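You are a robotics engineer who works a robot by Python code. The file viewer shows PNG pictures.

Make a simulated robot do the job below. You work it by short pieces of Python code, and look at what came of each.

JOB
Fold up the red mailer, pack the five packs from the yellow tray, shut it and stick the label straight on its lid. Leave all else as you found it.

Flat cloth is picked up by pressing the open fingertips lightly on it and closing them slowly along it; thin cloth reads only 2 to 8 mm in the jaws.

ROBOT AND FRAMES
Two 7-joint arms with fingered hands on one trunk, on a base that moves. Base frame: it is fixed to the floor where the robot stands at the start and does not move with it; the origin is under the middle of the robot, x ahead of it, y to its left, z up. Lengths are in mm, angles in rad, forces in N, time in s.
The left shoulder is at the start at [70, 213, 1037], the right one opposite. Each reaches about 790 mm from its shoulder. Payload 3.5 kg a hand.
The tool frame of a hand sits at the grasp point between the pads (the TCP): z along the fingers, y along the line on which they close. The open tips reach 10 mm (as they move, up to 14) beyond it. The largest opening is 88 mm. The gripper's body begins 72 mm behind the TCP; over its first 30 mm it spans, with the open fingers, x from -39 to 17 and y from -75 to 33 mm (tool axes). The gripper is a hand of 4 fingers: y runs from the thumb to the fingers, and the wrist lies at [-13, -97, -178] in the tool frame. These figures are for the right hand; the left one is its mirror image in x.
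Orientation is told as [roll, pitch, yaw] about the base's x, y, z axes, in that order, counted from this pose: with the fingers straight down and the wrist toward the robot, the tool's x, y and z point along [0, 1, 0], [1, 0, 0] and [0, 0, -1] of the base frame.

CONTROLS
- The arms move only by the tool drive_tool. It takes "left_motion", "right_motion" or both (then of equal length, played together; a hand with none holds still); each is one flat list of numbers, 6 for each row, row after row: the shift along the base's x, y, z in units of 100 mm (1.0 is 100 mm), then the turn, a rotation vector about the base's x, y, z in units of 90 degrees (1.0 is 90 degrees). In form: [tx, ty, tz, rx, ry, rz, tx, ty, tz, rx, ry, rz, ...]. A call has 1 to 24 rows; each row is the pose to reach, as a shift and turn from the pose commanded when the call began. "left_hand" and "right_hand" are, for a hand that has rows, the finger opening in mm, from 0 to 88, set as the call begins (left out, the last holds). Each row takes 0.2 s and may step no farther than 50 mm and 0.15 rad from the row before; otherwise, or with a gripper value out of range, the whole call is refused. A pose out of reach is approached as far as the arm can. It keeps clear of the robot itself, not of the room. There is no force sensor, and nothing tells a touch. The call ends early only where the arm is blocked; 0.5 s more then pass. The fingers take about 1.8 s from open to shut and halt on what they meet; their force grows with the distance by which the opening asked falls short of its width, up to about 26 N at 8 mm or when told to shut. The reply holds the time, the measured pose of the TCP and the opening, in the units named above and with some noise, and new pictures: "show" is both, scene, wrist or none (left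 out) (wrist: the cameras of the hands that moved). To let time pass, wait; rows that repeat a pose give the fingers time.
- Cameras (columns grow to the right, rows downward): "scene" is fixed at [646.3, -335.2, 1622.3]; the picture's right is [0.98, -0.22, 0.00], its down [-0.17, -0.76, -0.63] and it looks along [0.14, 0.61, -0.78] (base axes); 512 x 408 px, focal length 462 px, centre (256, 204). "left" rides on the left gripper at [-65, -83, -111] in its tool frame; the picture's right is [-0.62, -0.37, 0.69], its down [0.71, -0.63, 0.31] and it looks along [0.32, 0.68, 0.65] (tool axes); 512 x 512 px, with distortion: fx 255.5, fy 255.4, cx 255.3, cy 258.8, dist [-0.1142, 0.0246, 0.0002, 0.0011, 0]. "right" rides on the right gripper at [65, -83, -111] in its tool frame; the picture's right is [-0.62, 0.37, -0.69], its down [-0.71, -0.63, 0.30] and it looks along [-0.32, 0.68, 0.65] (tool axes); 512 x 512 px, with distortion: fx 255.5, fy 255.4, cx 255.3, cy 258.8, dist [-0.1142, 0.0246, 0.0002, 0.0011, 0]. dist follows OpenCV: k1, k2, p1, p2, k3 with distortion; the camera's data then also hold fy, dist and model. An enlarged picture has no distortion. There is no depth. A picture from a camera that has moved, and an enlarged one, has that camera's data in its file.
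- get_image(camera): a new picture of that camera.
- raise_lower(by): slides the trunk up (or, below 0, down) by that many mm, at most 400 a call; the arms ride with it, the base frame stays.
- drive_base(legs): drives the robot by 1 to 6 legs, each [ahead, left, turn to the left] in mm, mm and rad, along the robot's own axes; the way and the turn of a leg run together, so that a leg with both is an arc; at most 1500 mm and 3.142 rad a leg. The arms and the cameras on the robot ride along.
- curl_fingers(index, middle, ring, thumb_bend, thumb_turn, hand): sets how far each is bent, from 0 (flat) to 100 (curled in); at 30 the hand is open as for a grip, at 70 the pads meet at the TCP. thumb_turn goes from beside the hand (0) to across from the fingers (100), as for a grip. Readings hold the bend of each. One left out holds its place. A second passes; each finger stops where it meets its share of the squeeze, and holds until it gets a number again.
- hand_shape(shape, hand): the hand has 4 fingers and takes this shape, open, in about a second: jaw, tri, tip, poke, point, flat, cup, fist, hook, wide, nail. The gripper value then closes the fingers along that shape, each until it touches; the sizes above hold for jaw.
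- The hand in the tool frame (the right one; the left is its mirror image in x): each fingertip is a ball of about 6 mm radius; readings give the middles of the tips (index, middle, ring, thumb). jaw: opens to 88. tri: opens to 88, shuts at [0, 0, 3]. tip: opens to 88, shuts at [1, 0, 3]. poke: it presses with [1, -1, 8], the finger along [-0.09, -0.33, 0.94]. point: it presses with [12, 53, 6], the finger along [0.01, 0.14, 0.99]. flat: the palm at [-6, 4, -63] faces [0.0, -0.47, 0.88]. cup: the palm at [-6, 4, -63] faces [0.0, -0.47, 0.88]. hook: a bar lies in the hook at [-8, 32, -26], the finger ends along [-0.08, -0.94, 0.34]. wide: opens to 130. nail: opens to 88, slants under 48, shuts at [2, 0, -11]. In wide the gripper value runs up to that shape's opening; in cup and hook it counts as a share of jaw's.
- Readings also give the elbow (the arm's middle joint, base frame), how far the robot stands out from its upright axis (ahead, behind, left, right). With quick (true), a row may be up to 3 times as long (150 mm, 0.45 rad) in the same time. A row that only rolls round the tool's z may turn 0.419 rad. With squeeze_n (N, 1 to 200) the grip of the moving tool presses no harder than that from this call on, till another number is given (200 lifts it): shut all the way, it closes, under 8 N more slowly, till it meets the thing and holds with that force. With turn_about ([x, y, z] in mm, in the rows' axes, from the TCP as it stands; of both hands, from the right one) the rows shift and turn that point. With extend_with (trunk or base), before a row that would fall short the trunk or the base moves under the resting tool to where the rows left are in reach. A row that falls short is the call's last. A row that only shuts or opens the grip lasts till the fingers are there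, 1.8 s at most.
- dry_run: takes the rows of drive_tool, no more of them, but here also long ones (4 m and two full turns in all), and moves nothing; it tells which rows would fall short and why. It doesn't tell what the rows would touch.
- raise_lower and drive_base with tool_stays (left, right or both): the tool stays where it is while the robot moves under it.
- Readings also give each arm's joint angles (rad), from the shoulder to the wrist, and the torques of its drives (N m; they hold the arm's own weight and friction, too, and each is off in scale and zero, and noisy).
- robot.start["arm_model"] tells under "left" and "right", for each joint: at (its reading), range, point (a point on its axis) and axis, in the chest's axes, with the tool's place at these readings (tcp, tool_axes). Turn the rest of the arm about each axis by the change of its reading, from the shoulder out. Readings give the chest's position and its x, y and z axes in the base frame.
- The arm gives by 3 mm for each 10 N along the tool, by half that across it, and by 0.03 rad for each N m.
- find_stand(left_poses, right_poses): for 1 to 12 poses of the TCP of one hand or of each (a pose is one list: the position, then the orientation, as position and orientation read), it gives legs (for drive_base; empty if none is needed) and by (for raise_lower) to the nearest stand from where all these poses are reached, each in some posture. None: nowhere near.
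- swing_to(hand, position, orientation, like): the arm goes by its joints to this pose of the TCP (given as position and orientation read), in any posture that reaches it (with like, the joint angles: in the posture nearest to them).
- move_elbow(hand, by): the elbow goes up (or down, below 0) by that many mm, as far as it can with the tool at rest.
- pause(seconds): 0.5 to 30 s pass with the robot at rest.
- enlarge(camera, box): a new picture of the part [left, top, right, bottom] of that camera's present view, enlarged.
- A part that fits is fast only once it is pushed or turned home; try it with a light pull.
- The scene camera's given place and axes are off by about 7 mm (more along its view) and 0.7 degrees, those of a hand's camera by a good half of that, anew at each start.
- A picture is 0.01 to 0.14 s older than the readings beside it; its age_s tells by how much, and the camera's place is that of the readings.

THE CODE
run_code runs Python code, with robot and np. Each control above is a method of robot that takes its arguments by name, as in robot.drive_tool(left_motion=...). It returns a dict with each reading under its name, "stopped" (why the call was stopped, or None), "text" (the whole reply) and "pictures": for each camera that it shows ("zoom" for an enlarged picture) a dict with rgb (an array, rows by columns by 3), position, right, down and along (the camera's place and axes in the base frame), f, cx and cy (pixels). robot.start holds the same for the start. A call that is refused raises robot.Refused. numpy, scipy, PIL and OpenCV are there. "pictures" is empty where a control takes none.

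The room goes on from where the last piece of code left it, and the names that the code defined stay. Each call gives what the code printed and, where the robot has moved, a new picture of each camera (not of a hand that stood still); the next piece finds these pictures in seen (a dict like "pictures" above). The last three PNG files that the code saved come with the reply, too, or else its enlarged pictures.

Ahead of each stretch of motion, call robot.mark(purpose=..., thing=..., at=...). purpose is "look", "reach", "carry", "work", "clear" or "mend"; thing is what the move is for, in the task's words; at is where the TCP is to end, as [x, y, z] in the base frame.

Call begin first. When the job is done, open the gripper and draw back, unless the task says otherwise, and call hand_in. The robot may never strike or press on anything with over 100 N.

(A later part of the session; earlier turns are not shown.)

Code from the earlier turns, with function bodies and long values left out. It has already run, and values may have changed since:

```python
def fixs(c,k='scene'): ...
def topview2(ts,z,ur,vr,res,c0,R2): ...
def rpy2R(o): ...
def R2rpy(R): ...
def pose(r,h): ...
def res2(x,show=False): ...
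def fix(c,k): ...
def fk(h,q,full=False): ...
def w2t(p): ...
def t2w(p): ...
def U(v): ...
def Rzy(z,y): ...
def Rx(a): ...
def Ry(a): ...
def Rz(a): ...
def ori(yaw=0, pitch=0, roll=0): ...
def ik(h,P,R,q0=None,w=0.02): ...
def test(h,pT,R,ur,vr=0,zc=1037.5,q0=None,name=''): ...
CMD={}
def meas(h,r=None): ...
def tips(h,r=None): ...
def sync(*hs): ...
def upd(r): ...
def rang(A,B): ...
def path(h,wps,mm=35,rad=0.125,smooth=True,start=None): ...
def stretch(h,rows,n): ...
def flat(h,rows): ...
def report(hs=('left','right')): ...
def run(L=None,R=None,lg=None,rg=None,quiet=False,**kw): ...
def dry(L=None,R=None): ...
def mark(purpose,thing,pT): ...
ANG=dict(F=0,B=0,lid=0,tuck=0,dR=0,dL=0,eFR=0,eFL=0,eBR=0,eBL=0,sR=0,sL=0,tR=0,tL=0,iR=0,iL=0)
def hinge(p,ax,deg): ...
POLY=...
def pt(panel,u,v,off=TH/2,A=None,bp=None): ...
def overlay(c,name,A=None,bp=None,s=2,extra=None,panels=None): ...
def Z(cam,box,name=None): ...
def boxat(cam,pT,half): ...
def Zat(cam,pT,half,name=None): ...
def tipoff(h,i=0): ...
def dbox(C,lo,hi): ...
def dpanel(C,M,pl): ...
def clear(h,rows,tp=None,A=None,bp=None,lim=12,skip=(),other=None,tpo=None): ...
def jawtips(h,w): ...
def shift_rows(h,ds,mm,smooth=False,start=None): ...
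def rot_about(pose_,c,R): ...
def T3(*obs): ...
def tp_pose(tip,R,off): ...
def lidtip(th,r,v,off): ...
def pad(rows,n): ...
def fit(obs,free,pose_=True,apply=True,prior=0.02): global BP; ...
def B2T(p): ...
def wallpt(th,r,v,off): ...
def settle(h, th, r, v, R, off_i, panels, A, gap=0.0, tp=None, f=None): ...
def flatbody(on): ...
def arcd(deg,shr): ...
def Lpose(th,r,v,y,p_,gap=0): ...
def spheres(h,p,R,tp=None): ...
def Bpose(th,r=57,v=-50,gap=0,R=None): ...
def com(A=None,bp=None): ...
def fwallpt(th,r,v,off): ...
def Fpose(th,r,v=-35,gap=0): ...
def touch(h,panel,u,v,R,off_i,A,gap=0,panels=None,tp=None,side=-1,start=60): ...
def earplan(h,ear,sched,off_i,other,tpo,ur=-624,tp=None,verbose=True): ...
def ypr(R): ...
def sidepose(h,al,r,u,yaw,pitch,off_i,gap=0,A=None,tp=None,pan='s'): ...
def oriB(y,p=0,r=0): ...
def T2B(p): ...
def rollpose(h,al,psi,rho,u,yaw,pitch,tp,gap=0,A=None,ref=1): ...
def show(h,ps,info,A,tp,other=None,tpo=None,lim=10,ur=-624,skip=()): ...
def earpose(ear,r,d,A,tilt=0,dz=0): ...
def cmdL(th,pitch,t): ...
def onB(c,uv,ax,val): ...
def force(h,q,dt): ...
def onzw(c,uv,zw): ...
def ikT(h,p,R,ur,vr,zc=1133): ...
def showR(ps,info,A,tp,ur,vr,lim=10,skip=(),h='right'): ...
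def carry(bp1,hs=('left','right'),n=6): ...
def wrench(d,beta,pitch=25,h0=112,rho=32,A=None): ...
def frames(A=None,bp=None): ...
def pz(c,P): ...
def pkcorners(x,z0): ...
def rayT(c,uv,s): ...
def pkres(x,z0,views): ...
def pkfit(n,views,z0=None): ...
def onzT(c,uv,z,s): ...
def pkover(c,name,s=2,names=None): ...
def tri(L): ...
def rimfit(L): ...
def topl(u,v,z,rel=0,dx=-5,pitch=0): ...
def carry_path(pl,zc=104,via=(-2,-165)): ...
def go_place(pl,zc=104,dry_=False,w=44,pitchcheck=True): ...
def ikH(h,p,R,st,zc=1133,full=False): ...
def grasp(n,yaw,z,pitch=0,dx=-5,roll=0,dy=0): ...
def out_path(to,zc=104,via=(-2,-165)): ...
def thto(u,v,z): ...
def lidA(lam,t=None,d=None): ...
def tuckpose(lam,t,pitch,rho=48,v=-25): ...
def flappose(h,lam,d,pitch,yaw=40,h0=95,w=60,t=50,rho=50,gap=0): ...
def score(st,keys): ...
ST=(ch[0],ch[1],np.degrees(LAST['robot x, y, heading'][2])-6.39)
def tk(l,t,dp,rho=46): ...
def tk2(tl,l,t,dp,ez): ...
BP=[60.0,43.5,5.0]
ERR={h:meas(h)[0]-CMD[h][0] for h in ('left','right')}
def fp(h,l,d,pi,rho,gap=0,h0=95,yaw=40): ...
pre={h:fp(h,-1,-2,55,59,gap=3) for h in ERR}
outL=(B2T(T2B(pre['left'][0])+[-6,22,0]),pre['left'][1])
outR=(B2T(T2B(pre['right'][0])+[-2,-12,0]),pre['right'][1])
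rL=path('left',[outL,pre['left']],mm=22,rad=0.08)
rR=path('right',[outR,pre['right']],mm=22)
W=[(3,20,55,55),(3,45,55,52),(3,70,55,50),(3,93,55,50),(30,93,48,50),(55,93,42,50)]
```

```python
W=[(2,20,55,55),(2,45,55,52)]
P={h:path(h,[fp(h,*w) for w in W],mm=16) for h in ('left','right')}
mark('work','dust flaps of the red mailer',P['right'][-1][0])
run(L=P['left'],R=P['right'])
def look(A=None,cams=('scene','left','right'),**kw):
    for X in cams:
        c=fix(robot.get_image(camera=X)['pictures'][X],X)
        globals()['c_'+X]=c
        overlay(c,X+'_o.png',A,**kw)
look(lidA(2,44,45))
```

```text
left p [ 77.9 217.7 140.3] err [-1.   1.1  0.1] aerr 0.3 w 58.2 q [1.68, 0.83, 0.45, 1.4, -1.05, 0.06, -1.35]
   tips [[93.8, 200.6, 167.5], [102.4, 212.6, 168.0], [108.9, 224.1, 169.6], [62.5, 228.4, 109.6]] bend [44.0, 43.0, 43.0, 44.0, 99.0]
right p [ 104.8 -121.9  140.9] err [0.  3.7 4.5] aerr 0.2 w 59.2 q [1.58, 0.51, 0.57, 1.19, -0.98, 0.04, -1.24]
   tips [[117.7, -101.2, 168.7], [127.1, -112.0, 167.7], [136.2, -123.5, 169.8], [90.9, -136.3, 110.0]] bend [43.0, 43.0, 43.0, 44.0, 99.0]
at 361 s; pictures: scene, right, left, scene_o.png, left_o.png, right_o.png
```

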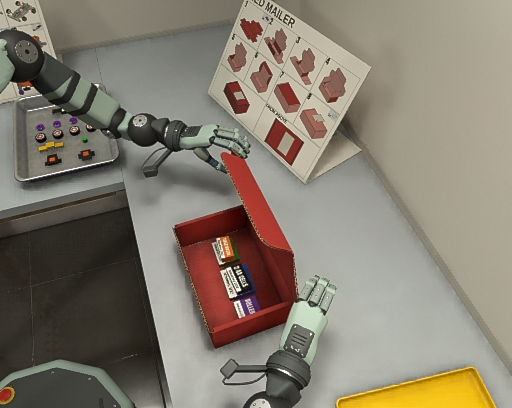

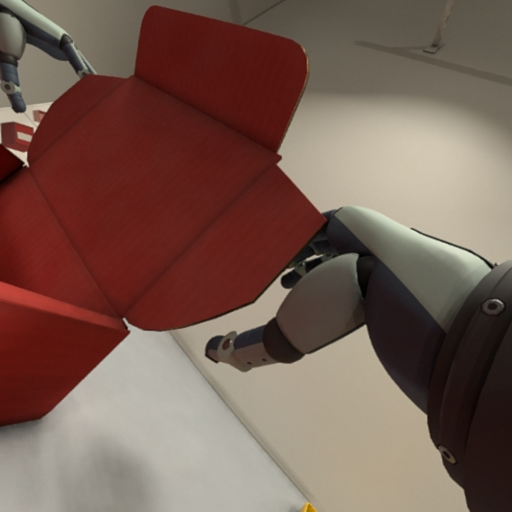

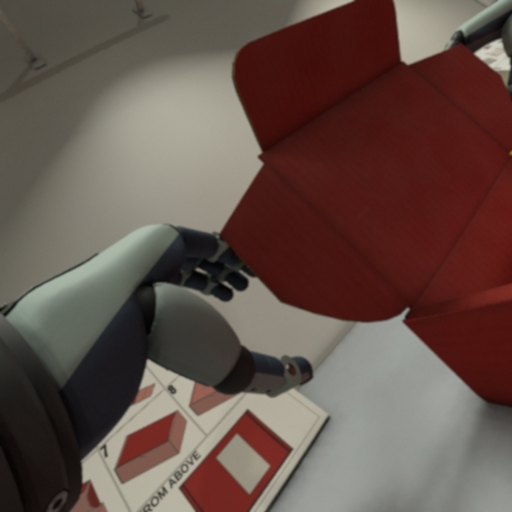

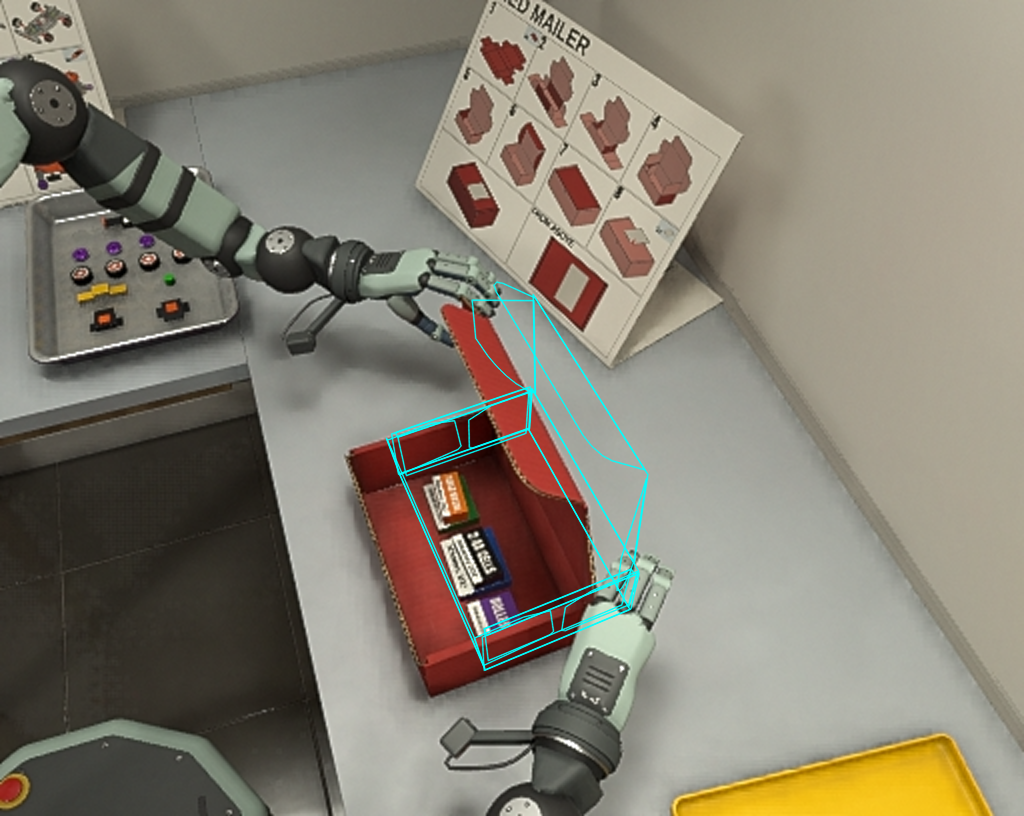

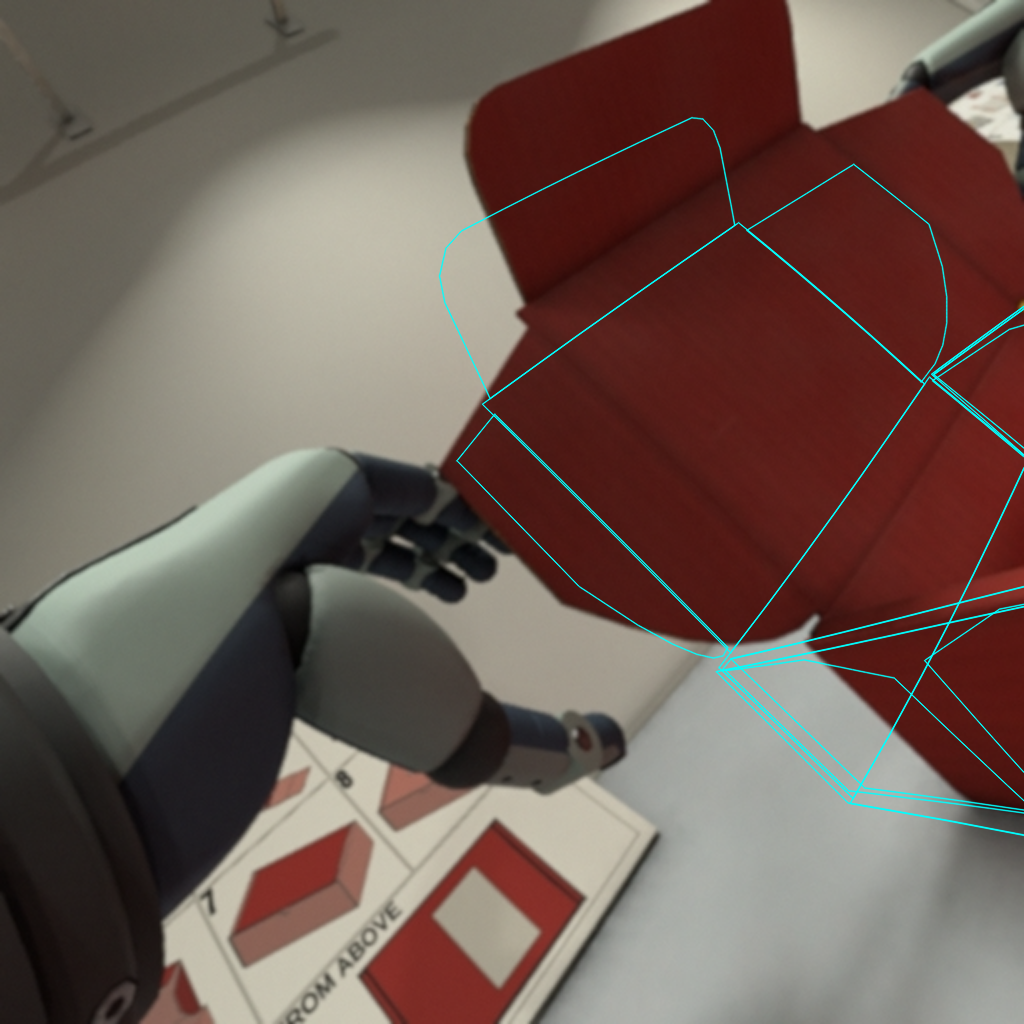

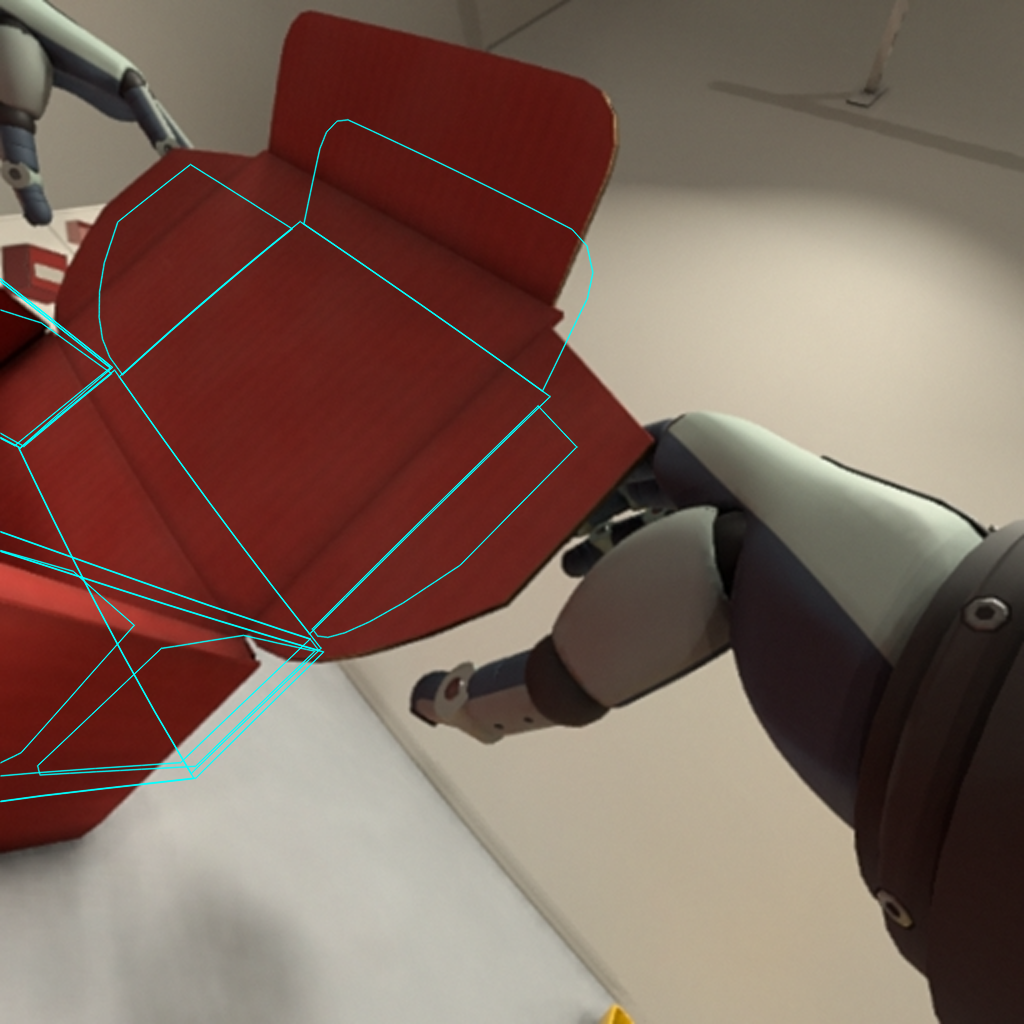

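```python
obs=[(c_left,('lid',298.7,109.8),(516,313)),(c_left,('dL',270,173),(441,470)),(c_left,('dL',214.5,173),(563,603)),(c_left,('dR',270,-173),(922,90)),(c_left,('dR',291.5,-109),(818,129)),(c_left,('dL',152,109),(816,612)),(c_left,('dR',214.5,-173),(1003,153)),
(c_right,('lid',298.7,-109.8),(564,314)),(c_right,('dR',270,-173),(655,440)),(c_right,('dR',214.5,-173),(508,604)),(c_right,('dL',270,173),(174,149)),(c_right,('dL',291.5,109),(258,156)),(c_right,('dR',152,-109),(247,636)),
(c_scene,('sR',-77.7,-120.7),(432,696)),(c_scene,('sL',-77.7,194),(346,453)),(c_scene,('sR',-77.7,-194),(421,662))]
BP=[5,38,5]
fit(obs,['lid','dL','dR'])
look()
for h in ('left','right'): print(T2B(tips(h)).round(1))
```

```text
lid 298.7 109.8 2.1;   dL 270 173 2.8;   dL 214.5 173 2.0;   dR 270 -173 2.4;   dR 291.5 -109 1.6;   dL 152 109 2.9;   dR 214.5 -173 2.7;   lid 298.7 -109.8 2.1;   dR 270 -173 1.4;   dR 214.5 -173 2.2;   dL 270 173 2.9;   dL 291.5 109 1.3;   dR 152 -109 4.3;   sR -77.7 -120.7 2.8;   sL -77.7 194 4.2;   sR -77.7 -194 3.9;
pose [10.2 31.1  2.5] {'lid': 5.8, 'dL': 3.7, 'dR': 15.8}
Traceback (most recent call last):
  File "code224", line 7, in <module>
    for h in ('left','right'): print(T2B(tips(h)).round(1))
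                                     ~~~^^^^^^^^^
  File "code98", line 2, in T2B
    def T2B(p): return Rz(BP[2]).T@(np.array(p,float)-[BP[0],BP[1],0])
                       ~~~~~~~~~~~^^~~~~~~~~~~~~~~~~~~~~~~~~~~~~~~~~~~
ValueError: matmul: Input operand 1 has a mismatch in its core dimension 0, with gufunc signature (n?,k),(k,m?)->(n?,m?) (size 4 is different from 3)
at 361 s; pictures: scene_o.png, left_o.png, right_o.png
```

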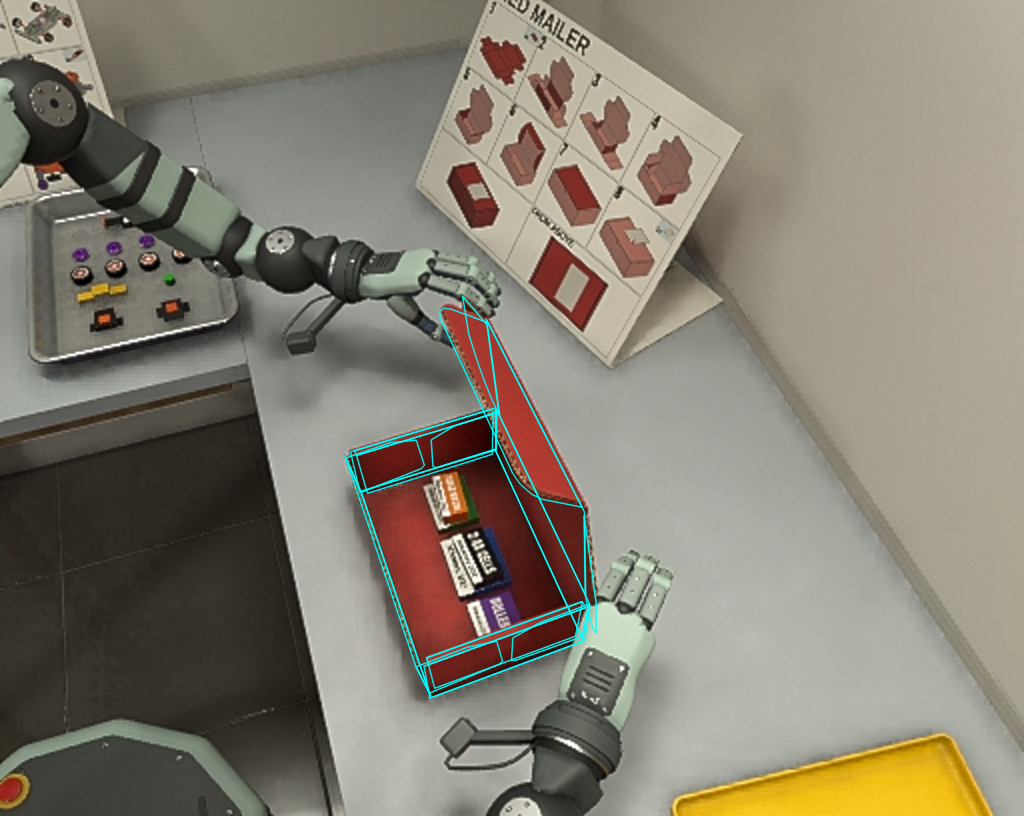

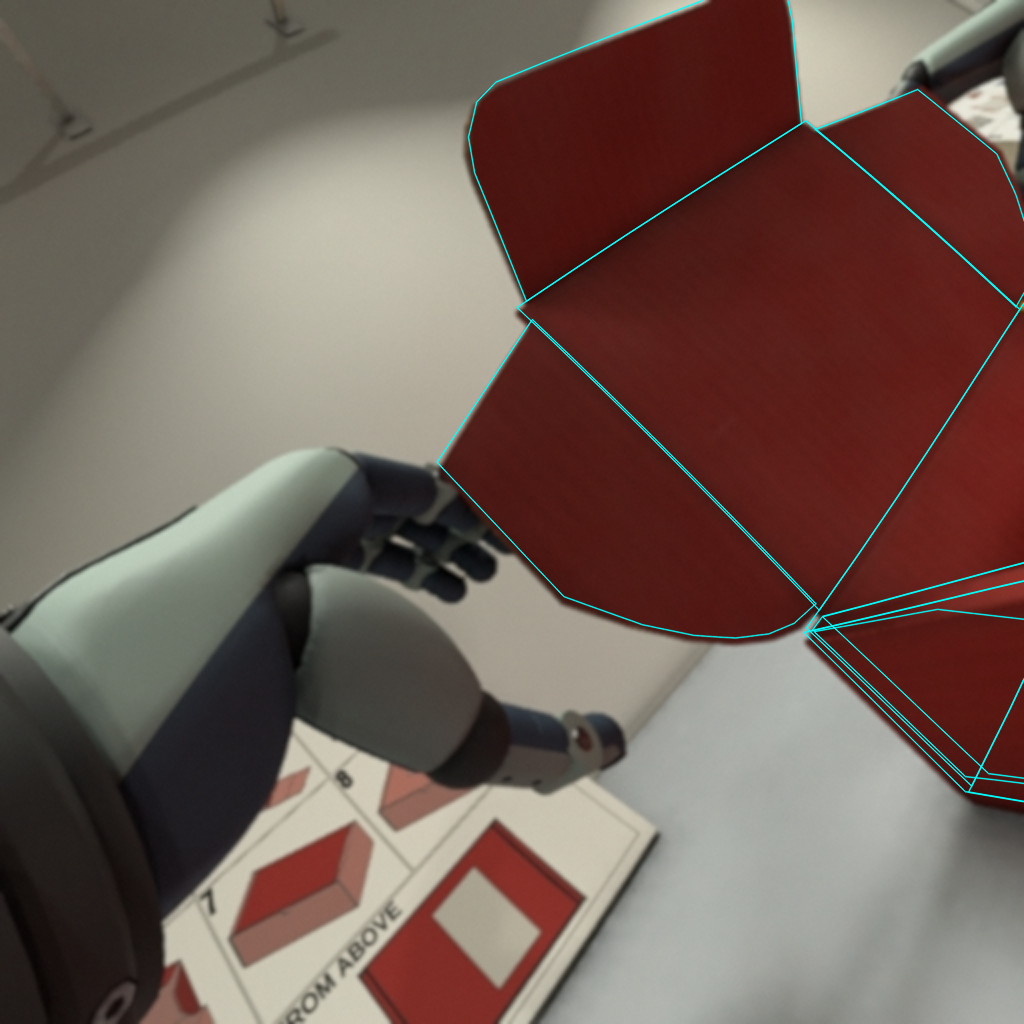

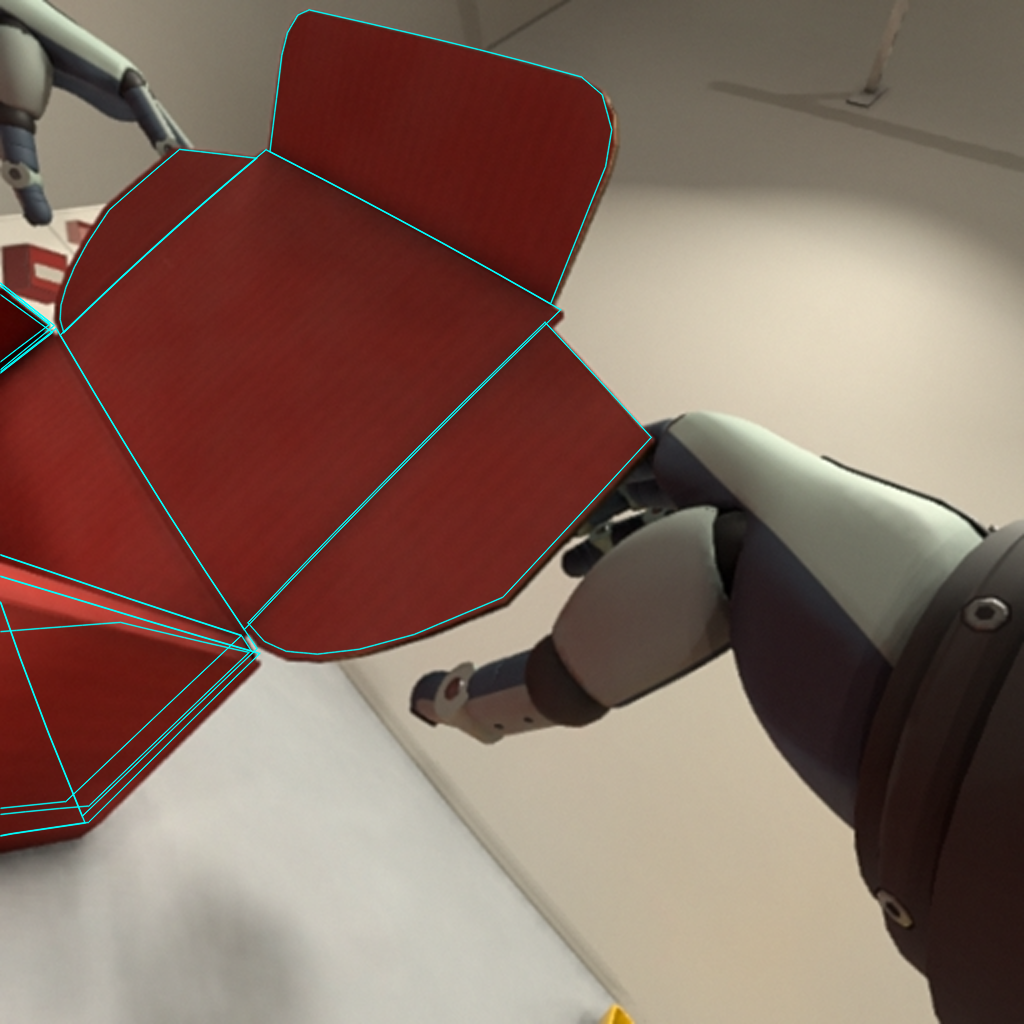

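```python
def Bp(P): return np.array([T2B(p) for p in np.atleast_2d(P)])
def inpanel(k,p,A=None): return (np.linalg.inv(frames(A)[k])@np.r_[p,1])[:3]
def relori(R):
    z=Rz(BP[2]).T@R[:,2];return np.degrees(np.arctan2(z[1],z[0])),np.degrees(np.arccos(-z[2]))
def contact(h,k,ps=None,tp=None,A=None):
    ps=ps or meas(h);C,rr,N=spheres(h,*ps,tp);F=frames(A);d=dpanel(C,F[k],POLY[k])-rr;j=d.argmin()
    return round(float(d[j]),1),N[j],inpanel(k,C[j],A).round(1)-[149.7,0,0],ps[1].T@(C[j]-ps[0]),rr[j]
for h,k in (('left','dL'),('right','dR')):
    print(h,Bp(tips(h)).round(1).tolist(),relori(meas(h)[1]),contact(h,k),'tip in flap',inpanel(k,tips(h)[0]).round(1)-[149.7,0,0])
C,rr,N=spheres('right',np.zeros(3),np.eye(3),jawtips('right',88))
for c,r_,n in zip(C,rr,N):
    if n[0] in 'itc': print(n,c.round(1),r_)
Zat('left',tips('left')[0],45,'zl.png');Zat('right',tips('right')[0],45,'zr.png')
```

```text
left [[90.8, 165.8, 167.5], [99.9, 177.3, 168.0], [106.9, 188.6, 169.6], [60.8, 194.8, 109.6]] (np.float64(-37.69650818780533), np.float64(54.775270906005446)) (-1.4, 'i0.6', array([105.3, 179.3,  -3.4]), array([ -6.5,  30.8, -23.9]), np.float64(8.0)) tip in flap [ 92.  164.4 -21.9]
right [[101.7, -136.8, 168.7], [110.6, -148.0, 167.7], [119.1, -159.9, 169.8], [73.4, -170.7, 110.0]] (np.float64(42.63297062190719), np.float64(54.83238395078851)) (-2.5, 'k1', array([ 124.7, -178.2,   -2.3]), array([  9.,  24., -64.]), np.float64(9.0)) tip in flap [  92.4 -127.5  -35.6]
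tbase [  5. -38. -65.] 18.0
cam [  69.  -93. -121.] 22.0
i0.33 [  7.7  32.6 -42.1] 8.5
i0.6 [  6.6  39.6 -24.1] 8.0
i0.8 [  5.8  44.8 -10.8] 7.5
i1 [ 5.  50.   2.5] 6.0
t0.33 [  3.4 -42.1 -43. ] 11.5
t0.6 [  2.  -45.5 -25. ] 8.0
t0.8 [  1.  -48.  -11.7] 7.5
t1 [  0.  -50.5   1.6] 6.0
at 361 s; pictures: zl.png, zr.png
```

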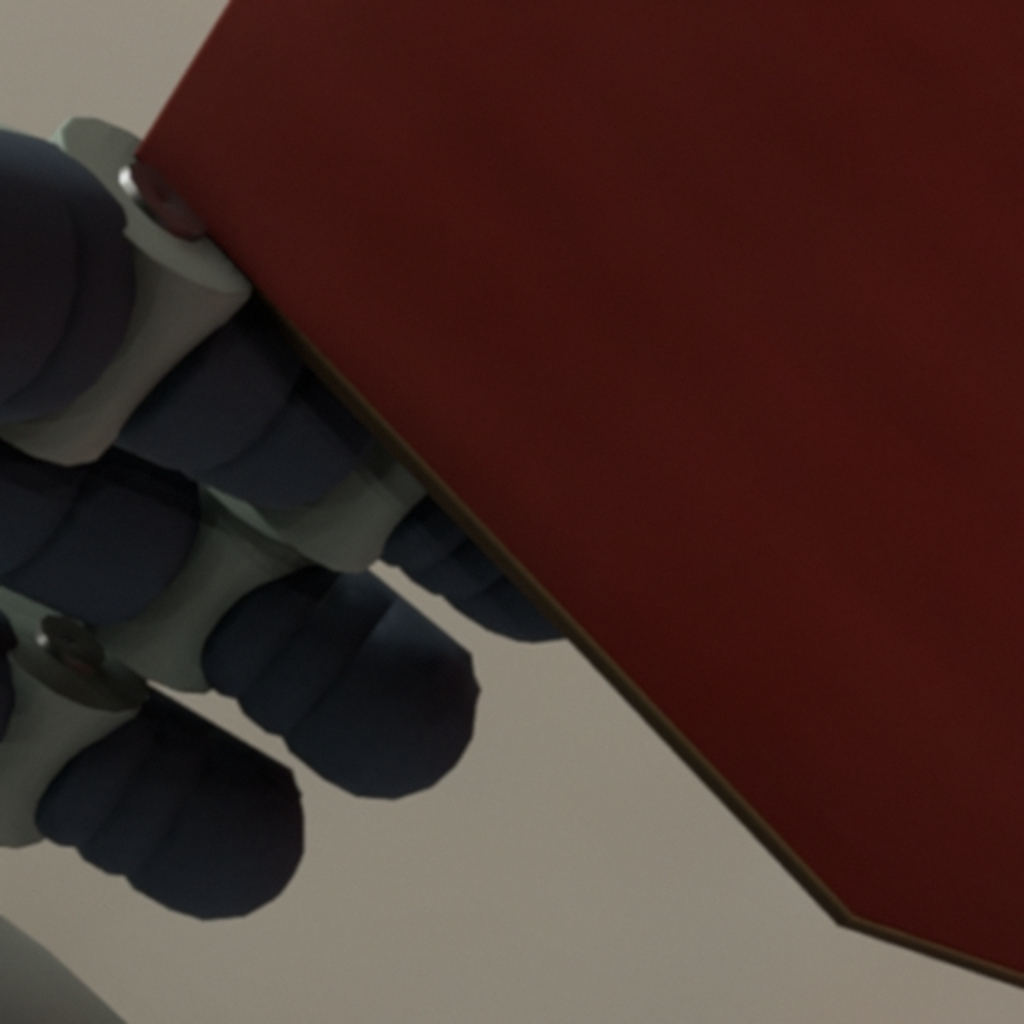

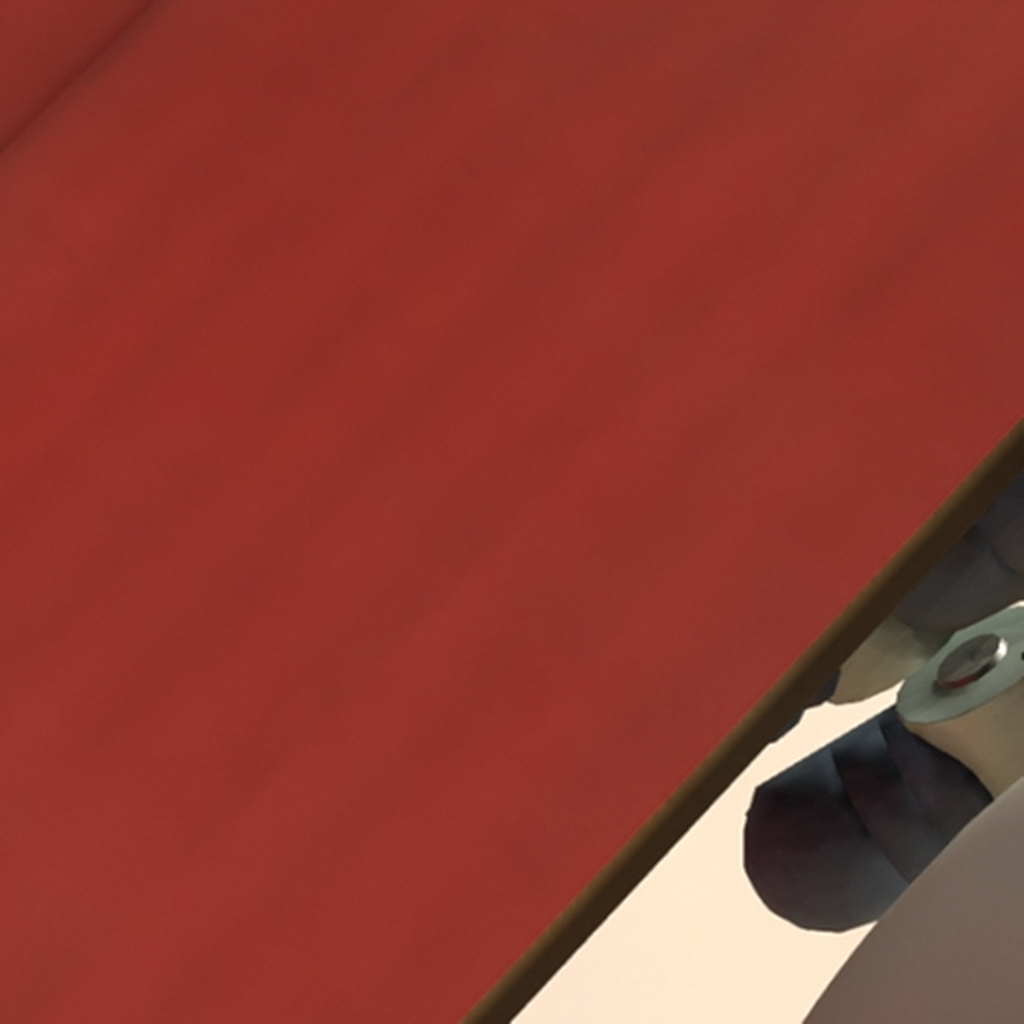

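```python
def dense(h,p,R,tp):
    C,r,N=spheres(h,p,R,tp);i=[N.index(n) for n in ('k1','i0.33','i0.6','i0.8','i1')];X=[];rr=[];NN=[]
    for a,b in zip(i[:-1],i[1:]):
        for f in (0.25,0.5,0.75): X.append(C[a]*(1-f)+C[b]*f);rr.append(r[a]*(1-f)+r[b]*f);NN.append(N[b]+'-')
    return np.vstack([C,X]),np.r_[r,rr],N+NN
def edgepose(h,lam,d,yaw,pitch,w,s,h0,gap=0,dO=None,fwd=0):
    sg=1 if h=='left' else -1;k='dL' if sg>0 else 'dR';tp=jawtips(h,w);A=lidA(lam,44);A[k]=d
    if dO is not None: A['dR' if sg>0 else 'dL']=dO
    R=oriB(-sg*yaw,pitch);kn=np.array([-sg*9,24,-64.]);e=(kn-tp[0]);e/=np.linalg.norm(e);m=tp[0]+s*e
    E=pt(k,149.7+h0,sg*173,off=0,A=A);F=frames(A);out=R[:,0]*sg
    for o in np.arange(35,-5,-0.25):
        ps=tp_pose(E+out*o,R,m);C,rr,N=dense(h,*ps,tp);dd=dpanel(C,F[k],POLY[k])-rr
        if dd.min()<=gap: break
    ps=(ps[0]-Rz(BP[2])@[fwd,0,0],ps[1])
    return ps,(float(o),N[dd.argmin()]),A,tp
for h,Ws in (('right',[(3,8,16,55,88,25,76,3),(4,25,16,55,88,25,76,0),(4,45,15,55,88,24,76,0),(4,70,12,55,88,22,76,0),(4,92,9,55,88,20,76,0)]),('left',[(4,4,22,55,60,27,85,0),(4,25,22,55,60,27,85,0),(4,45,22,55,60,26,85,0),(4,70,22,55,60,24,85,0),(4,92,25,55,60,20,85,0)])):
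    print(h,T2B(meas(h)[0]).round(1))
    for w in Ws:
        ps,info,A,tp=edgepose(h,*w);T_=tp@ps[1].T+ps[0]
        print(w,'tcp',T2B(ps[0]).round(1),info,ikH(h,*ps,ST,1130),'idx',T2B(T_[0]).round(1),'th',T2B(T_[3]).round(1),'cam',T2B(ps[0]+ps[1]@[(69 if h=='right' else -69),-93,-121]).round(0))
        clear(h,[ps],tp,A,lim=15)
```

```text
right [  87.8 -157.   140.9]
(3, 8, 16, 55, 88, 25, 76, 3) tcp [  64.3 -191.6  104.3] (11.75, 'i0.8-') 0/0.25 idx [  92.5 -178.3  143.8] th [  37.7 -199.2   62. ] cam [-101. -167.   98.]
right 1 rows; near: {'dR': (3.0, 'i0.6', 0)}
(4, 25, 16, 55, 88, 25, 76, 0) tcp [  44.1 -183.3  102.8] (8.75, 'i0.8-') 0/0.07 idx [  72.2 -170.1  142.3] th [  17.5 -191.    60.5] cam [-121. -159.   96.]
right 1 rows; near: {'dR': (0.1, 'i0.6', 0)}
(4, 45, 15, 55, 88, 24, 76, 0) tcp [  24.7 -170.8  101.8] (8.75, 'i0.8-') 0/0.00 idx [  53.1 -158.   141.3] th [  -2.  -177.9   59.5] cam [-140. -144.   95.]
right 1 rows; near: {'dR': (0.5, 'i0.6', 0)}
(4, 70, 12, 55, 88, 22, 76, 0) tcp [   7.1 -147.5  101.2] (8.75, 'i0.8-') 0/0.15 idx [  36.1 -136.2  140.7] th [ -20.  -153.2   58.9] cam [-156. -112.   94.]
right 1 rows; near: {'dR': (1.4, 'i0.6', 0)}
(4, 92, 9, 55, 88, 20, 76, 0) tcp [   0.6 -124.2  101.4] (9.75, 'i1') 0/0.25 idx [  30.2 -114.5  140.9] th [ -26.7 -128.5   59.1] cam [-161.  -80.   95.]
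right 1 rows; near: {'dR': (-0.1, 'i1', 0), 'eFR': (3.1, 't0.8', 0), 'sR': (-0.3, 't0.8', 0), 'tR': (0.6, 't0.6', 0), 'iR': (6.1, 't0.8', 0)}
left [ 75.7 183.5 140.3]
(4, 4, 22, 55, 60, 27, 85, 0) tcp [ 75.5 186.6 119.4] (9.0, 'i0.6') 0/0.34 idx [ 94.7 173.5 147.5] th [ 57.3 194.   88.6] cam [-92. 180. 113.]
left 1 rows; near: {'dL': (-0.1, 'i0.6', 0)}
(4, 25, 22, 55, 60, 27, 85, 0) tcp [ 53.  180.8 117.8] (9.0, 'i0.6') 0/0.31 idx [ 72.2 167.7 145.9] th [ 34.8 188.1  87. ] cam [-114.  174.  111.]
left 1 rows; near: {'dL': (-0.1, 'i0.6', 0)}
(4, 45, 22, 55, 60, 26, 85, 0) tcp [ 34.  168.3 117. ] (9.0, 'i0.6') 0/0.27 idx [ 53.1 155.2 145. ] th [ 15.8 175.7  86.2] cam [-133.  161.  110.]
left 1 rows; near: {'dL': (-0.1, 'i0.6', 0)}
(4, 70, 22, 55, 60, 24, 85, 0) tcp [ 17.3 145.3 116.8] (8.75, 'i0.8-') 0/0.23 idx [ 36.5 132.2 144.8] th [ -0.9 152.7  86. ] cam [-150.  138.  110.]
left 1 rows; near: {'dL': (-0.1, 'i0.6', 0)}
(4, 92, 25, 55, 60, 20, 85, 0) tcp [ 13.8 128.6 118.2] (15.75, 'i1') 0/0.26 idx [ 32.3 114.5 146.2] th [ -4.  136.9  87.4] cam [-154.  130.  111.]
left 1 rows; near: {'dL': (-0.2, 'i1', 0), 'sL': (13.6, 't1', 0), 'tL': (13.6, 't1', 0)}
at 361 s; pictures: none, as the robot has not moved
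```

```python
def ep(h,*a,**k):
    ps=edgepose(h,*a,**k)[0];return (ps[0]-ERR[h],ps[1])
ERR={h:meas(h)[0]-CMD[h][0] for h in ('left','right')};print(ERR)
for pi in (55,60,64):
    Ws=[(3,8,18,pi,88,25,76,3),(4,25,18,pi,88,25,76,0),(4,45,17,pi,88,24,76,0),(4,70,14,pi,88,22,76,0),(4,92,10,pi,88,20,76,0)]
    print(pi,[ikH('right',*edgepose('right',*w)[0],ST,1130) for w in Ws])
    Pr=path('right',[ep('right',*w) for w in Ws],mm=20)
    print(len(Pr));dry(R=Pr)
```

```text
{'left': array([-1. ,  1.1,  0.1]), 'right': array([0. , 3.7, 4.5])}
55 ['0/0.19', '0/0.06', '0/0.00', '0/0.10', '0/0.22']
9
9 rows: every row is in reach
right fingertips at the last pose, as now bent (base frame): [[743.0, 12.0, 910.0], [748.0, -3.0, 910.0], [750.0, -17.0, 911.0], [705.0, -8.0, 850.0]]
60 ['0/0.13', '0/0.01', '2/0.00', '0/0.16', '0/0.23']
9
9 rows: every row is in reach
right fingertips at the last pose, as now bent (base frame): [[744.0, 12.0, 911.0], [749.0, -2.0, 911.0], [751.0, -16.0, 912.0], [711.0, -6.0, 848.0]]
64 ['0/0.10', '0/0.06', '0/0.13', '0/0.19', '0/0.24']
9
9 rows: every row is in reach
right fingertips at the last pose, as now bent (base frame): [[745.0, 12.0, 912.0], [750.0, -2.0, 912.0], [752.0, -16.0, 913.0], [716.0, -4.0, 846.0]]
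at 361 s; pictures: scene
```

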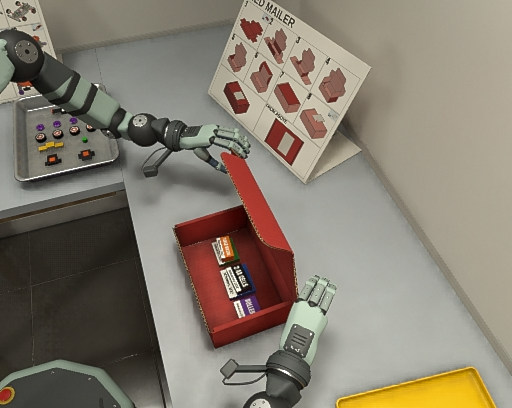

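```python
print([j['range'] for j in robot.start['arm_model']['right']['joints']] if 'joints' in robot.start['arm_model']['right'] else robot.start['arm_model']['right'].keys())
for pi in (42,48,55):
    Ws=[(3,8,18,pi,88,25,76,3),(4,25,18,pi,88,25,76,0),(4,45,17,pi,88,24,76,0),(4,70,14,pi,88,22,76,0),(4,92,10,pi,88,20,76,0)]
    for w in Ws:
        ps,info,A,tp=edgepose('right',*w);q,e,a,m=ikH('right',*ps,ST,1130,True);T_=tp@ps[1].T+ps[0]
        print(w,np.round(q,2).tolist(),round(e,1),round(m,2),'idx',T2B(T_[0]).round(0),'th',T2B(T_[3]).round(0))
```

```text
dict_keys(['at', 'range', 'point', 'axis', 'slides', 'tcp', 'tool_axes'])
(3, 8, 18, 42, 88, 25, 76, 3) [1.92, 0.2, -0.01, 1.65, -0.87, 0.84, -0.91] 0.0 0.6 idx [  91. -178.  139.] th [  21. -206.   72.]
(4, 25, 18, 42, 88, 25, 76, 0) [1.93, 0.16, -0.05, 1.73, -0.96, 0.91, -0.97] 0.0 0.51 idx [  70. -170.  137.] th [   0. -198.   70.]
(4, 45, 17, 42, 88, 24, 76, 0) [1.93, 0.16, -0.01, 1.82, -1.01, 0.98, -1.07] 0.0 0.46 idx [  51. -158.  136.] th [ -19. -184.   70.]
(4, 70, 14, 42, 88, 22, 76, 0) [1.96, 0.01, -0.04, 1.92, -0.96, 1.17, -0.95] 0.0 0.41 idx [  35. -136.  136.] th [ -37. -159.   69.]
(4, 92, 10, 42, 88, 20, 76, 0) [2.04, -0.06, 0.15, 1.98, -0.32, 1.3, -0.44] 0.0 0.34 idx [  29. -114.  137.] th [ -45. -132.   70.]
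(3, 8, 18, 48, 88, 25, 76, 3) [1.82, 0.21, -0.01, 1.57, -1.05, 0.9, -1.04] 0.0 0.41 idx [  92. -178.  141.] th [  29. -203.   67.]
(4, 25, 18, 48, 88, 25, 76, 0) [1.82, 0.14, -0.09, 1.65, -1.18, 0.99, -1.1] 0.0 0.29 idx [  71. -169.  139.] th [   8. -195.   65.]
(4, 45, 17, 48, 88, 24, 76, 0) [1.81, 0.09, -0.11, 1.73, -1.29, 1.08, -1.21] 0.0 0.17 idx [  52. -157.  138.] th [ -11. -182.   64.]
(4, 70, 14, 48, 88, 22, 76, 0) [1.89, -0.33, -0.34, 1.86, -0.99, 1.43, -0.57] 0.0 0.07 idx [  35. -136.  138.] th [ -29. -157.   64.]
(4, 92, 10, 48, 88, 20, 76, 0) [1.99, -0.19, 0.12, 1.95, -0.05, 1.44, -0.08] 0.0 0.21 idx [  30. -114.  139.] th [ -36. -131.   65.]
(3, 8, 18, 55, 88, 25, 76, 3) [1.71, 0.03, -0.25, 1.43, -1.28, 1.14, -0.97] 0.0 0.19 idx [  93. -177.  144.] th [  39. -200.   62.]
(4, 25, 18, 55, 88, 25, 76, 0) [1.68, -0.34, -0.64, 1.58, -1.14, 1.49, -0.46] 0.0 0.06 idx [  72. -169.  142.] th [  18. -192.   61.]
(4, 45, 17, 55, 88, 24, 76, 0) [1.65, -0.4, -0.69, 1.63, -1.35, 1.58, -0.63] 0.0 0.0 idx [  53. -157.  141.] th [  -1. -179.   59.]
(4, 70, 14, 55, 88, 22, 76, 0) [1.87, -0.3, 0.02, 1.84, 0.51, 1.59, 0.57] 0.0 0.1 idx [  36. -135.  141.] th [ -19. -154.   59.]
(4, 92, 10, 55, 88, 20, 76, 0) [1.89, -0.18, 0.19, 1.87, 0.31, 1.59, 0.18] 0.0 0.22 idx [  30. -115.  141.] th [ -26. -130.   59.]
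at 361 s; pictures: none, as the robot has not moved
```

```python
Wr=[(3,10,32,51,80,42,98,2.5),(3,8,18,44,96,26,78,3),(4,25,18,44,96,25,77,0),(4,45,17,44,96,24,76,0)]
Pr=path('right',[ep('right',*w) for w in Wr],mm=16,rad=0.1)
for i,(p,R) in enumerate(Pr):
    w=min(96,60+10*(i+1));tp=jawtips('right',w);A=lidA(3,44);A['dR']=9;C,rr,N=dense('right',p+ERR['right'],R,tp);dd=dpanel(C,frames(A)['dR'],POLY['dR'])-rr
    print(i,T2B(p+ERR['right']).round(0),np.round(relori(R),0),round(dd.min(),1),N[dd.argmin()])
Wl=[(3,3,22,50,60,27,88,0)]
Pl=path('left',[ep('left',*w) for w in Wl],mm=8,rad=0.07)
for i,(p,R) in enumerate(Pl):
    tp=jawtips('left',60);C,rr,N=dense('left',p+ERR['left'],R,tp);dd=dpanel(C,frames()['dL'],POLY['dL'])-rr
    print(i,T2B(p+ERR['left']).round(0),np.round(relori(R),0),round(dd.min(),1),N[dd.argmin()])
C,rr,N=dense('left',*meas('left'),None);dd=dpanel(C,frames()['dL'],POLY['dL'])-rr;print(dd.min(),N[dd.argmin()])
```

```text
0 [  85. -172.  132.] [38. 53.] -3.7 i0.33
1 [  80. -183.  124.] [33. 51.] 1.1 i0.6-
2 [  74. -189.  117.] [28. 49.] 3.3 i0.6-
3 [  66. -193.  110.] [23. 47.] 4.1 i0.6-
4 [  56. -195.  106.] [18. 44.] 3.2 i0.6
5 [  41. -190.  105.] [18. 44.] -4.4 i0.8
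6 [  27. -183.  104.] [18. 44.] -5.7 i1
7 [  15. -174.  102.] [17. 44.] 1.3 m1
0 [ 76. 184. 137.] [-34.  54.] -1.1 i0.6
1 [ 75. 185. 133.] [-31.  53.] -0.6 i0.6
2 [ 75. 186. 130.] [-28.  52.] -0.0 i0.6
3 [ 75. 187. 126.] [-25.  51.] 0.4 i0.6-
4 [ 75. 188. 123.] [-22.  50.] 0.7 i0.6-
-1.4063015639519723 i0.6
at 361 s; pictures: none, as the robot has not moved
```

```python
Pl=path('left',[ep('left',3,3,22,50,60,27,88,-1.2)],mm=8,rad=0.07)
mark('mend','dust flaps of the red mailer',Pr[-1][0])
run(L=pad(Pl,len(Pr)),R=Pr,rg=96)
A=lidA(4,44);A['dR']=45;A['dL']=4
look(A)
```

```text
left p [ 74.5 220.5 123.4] err [-2.9  0.6  0.8] aerr 0.3 w 58.2 q [1.74, 0.84, 0.44, 1.64, -0.93, 0.43, -1.48]
   tips [[96.3, 207.5, 148.7], [101.5, 221.3, 149.2], [104.8, 234.1, 150.9], [54.6, 227.5, 94.3]] bend [43.0, 43.0, 43.0, 44.0, 99.0]
right p [  33.2 -144.1  101.3] err [0.6 1.7 3.5] aerr 0.5 w 96.2 q [1.72, 0.61, 0.5, 1.84, -0.87, 0.76, -1.56]
   tips [[68.0, -128.0, 138.4], [75.3, -139.1, 136.2], [76.3, -153.8, 140.6], [-4.9, -156.6, 64.9]] bend [29.0, 27.0, 27.0, 38.0, 97.0]
at 363 s; pictures: scene, right, left, scene_o.png, left_o.png, right_o.png
```

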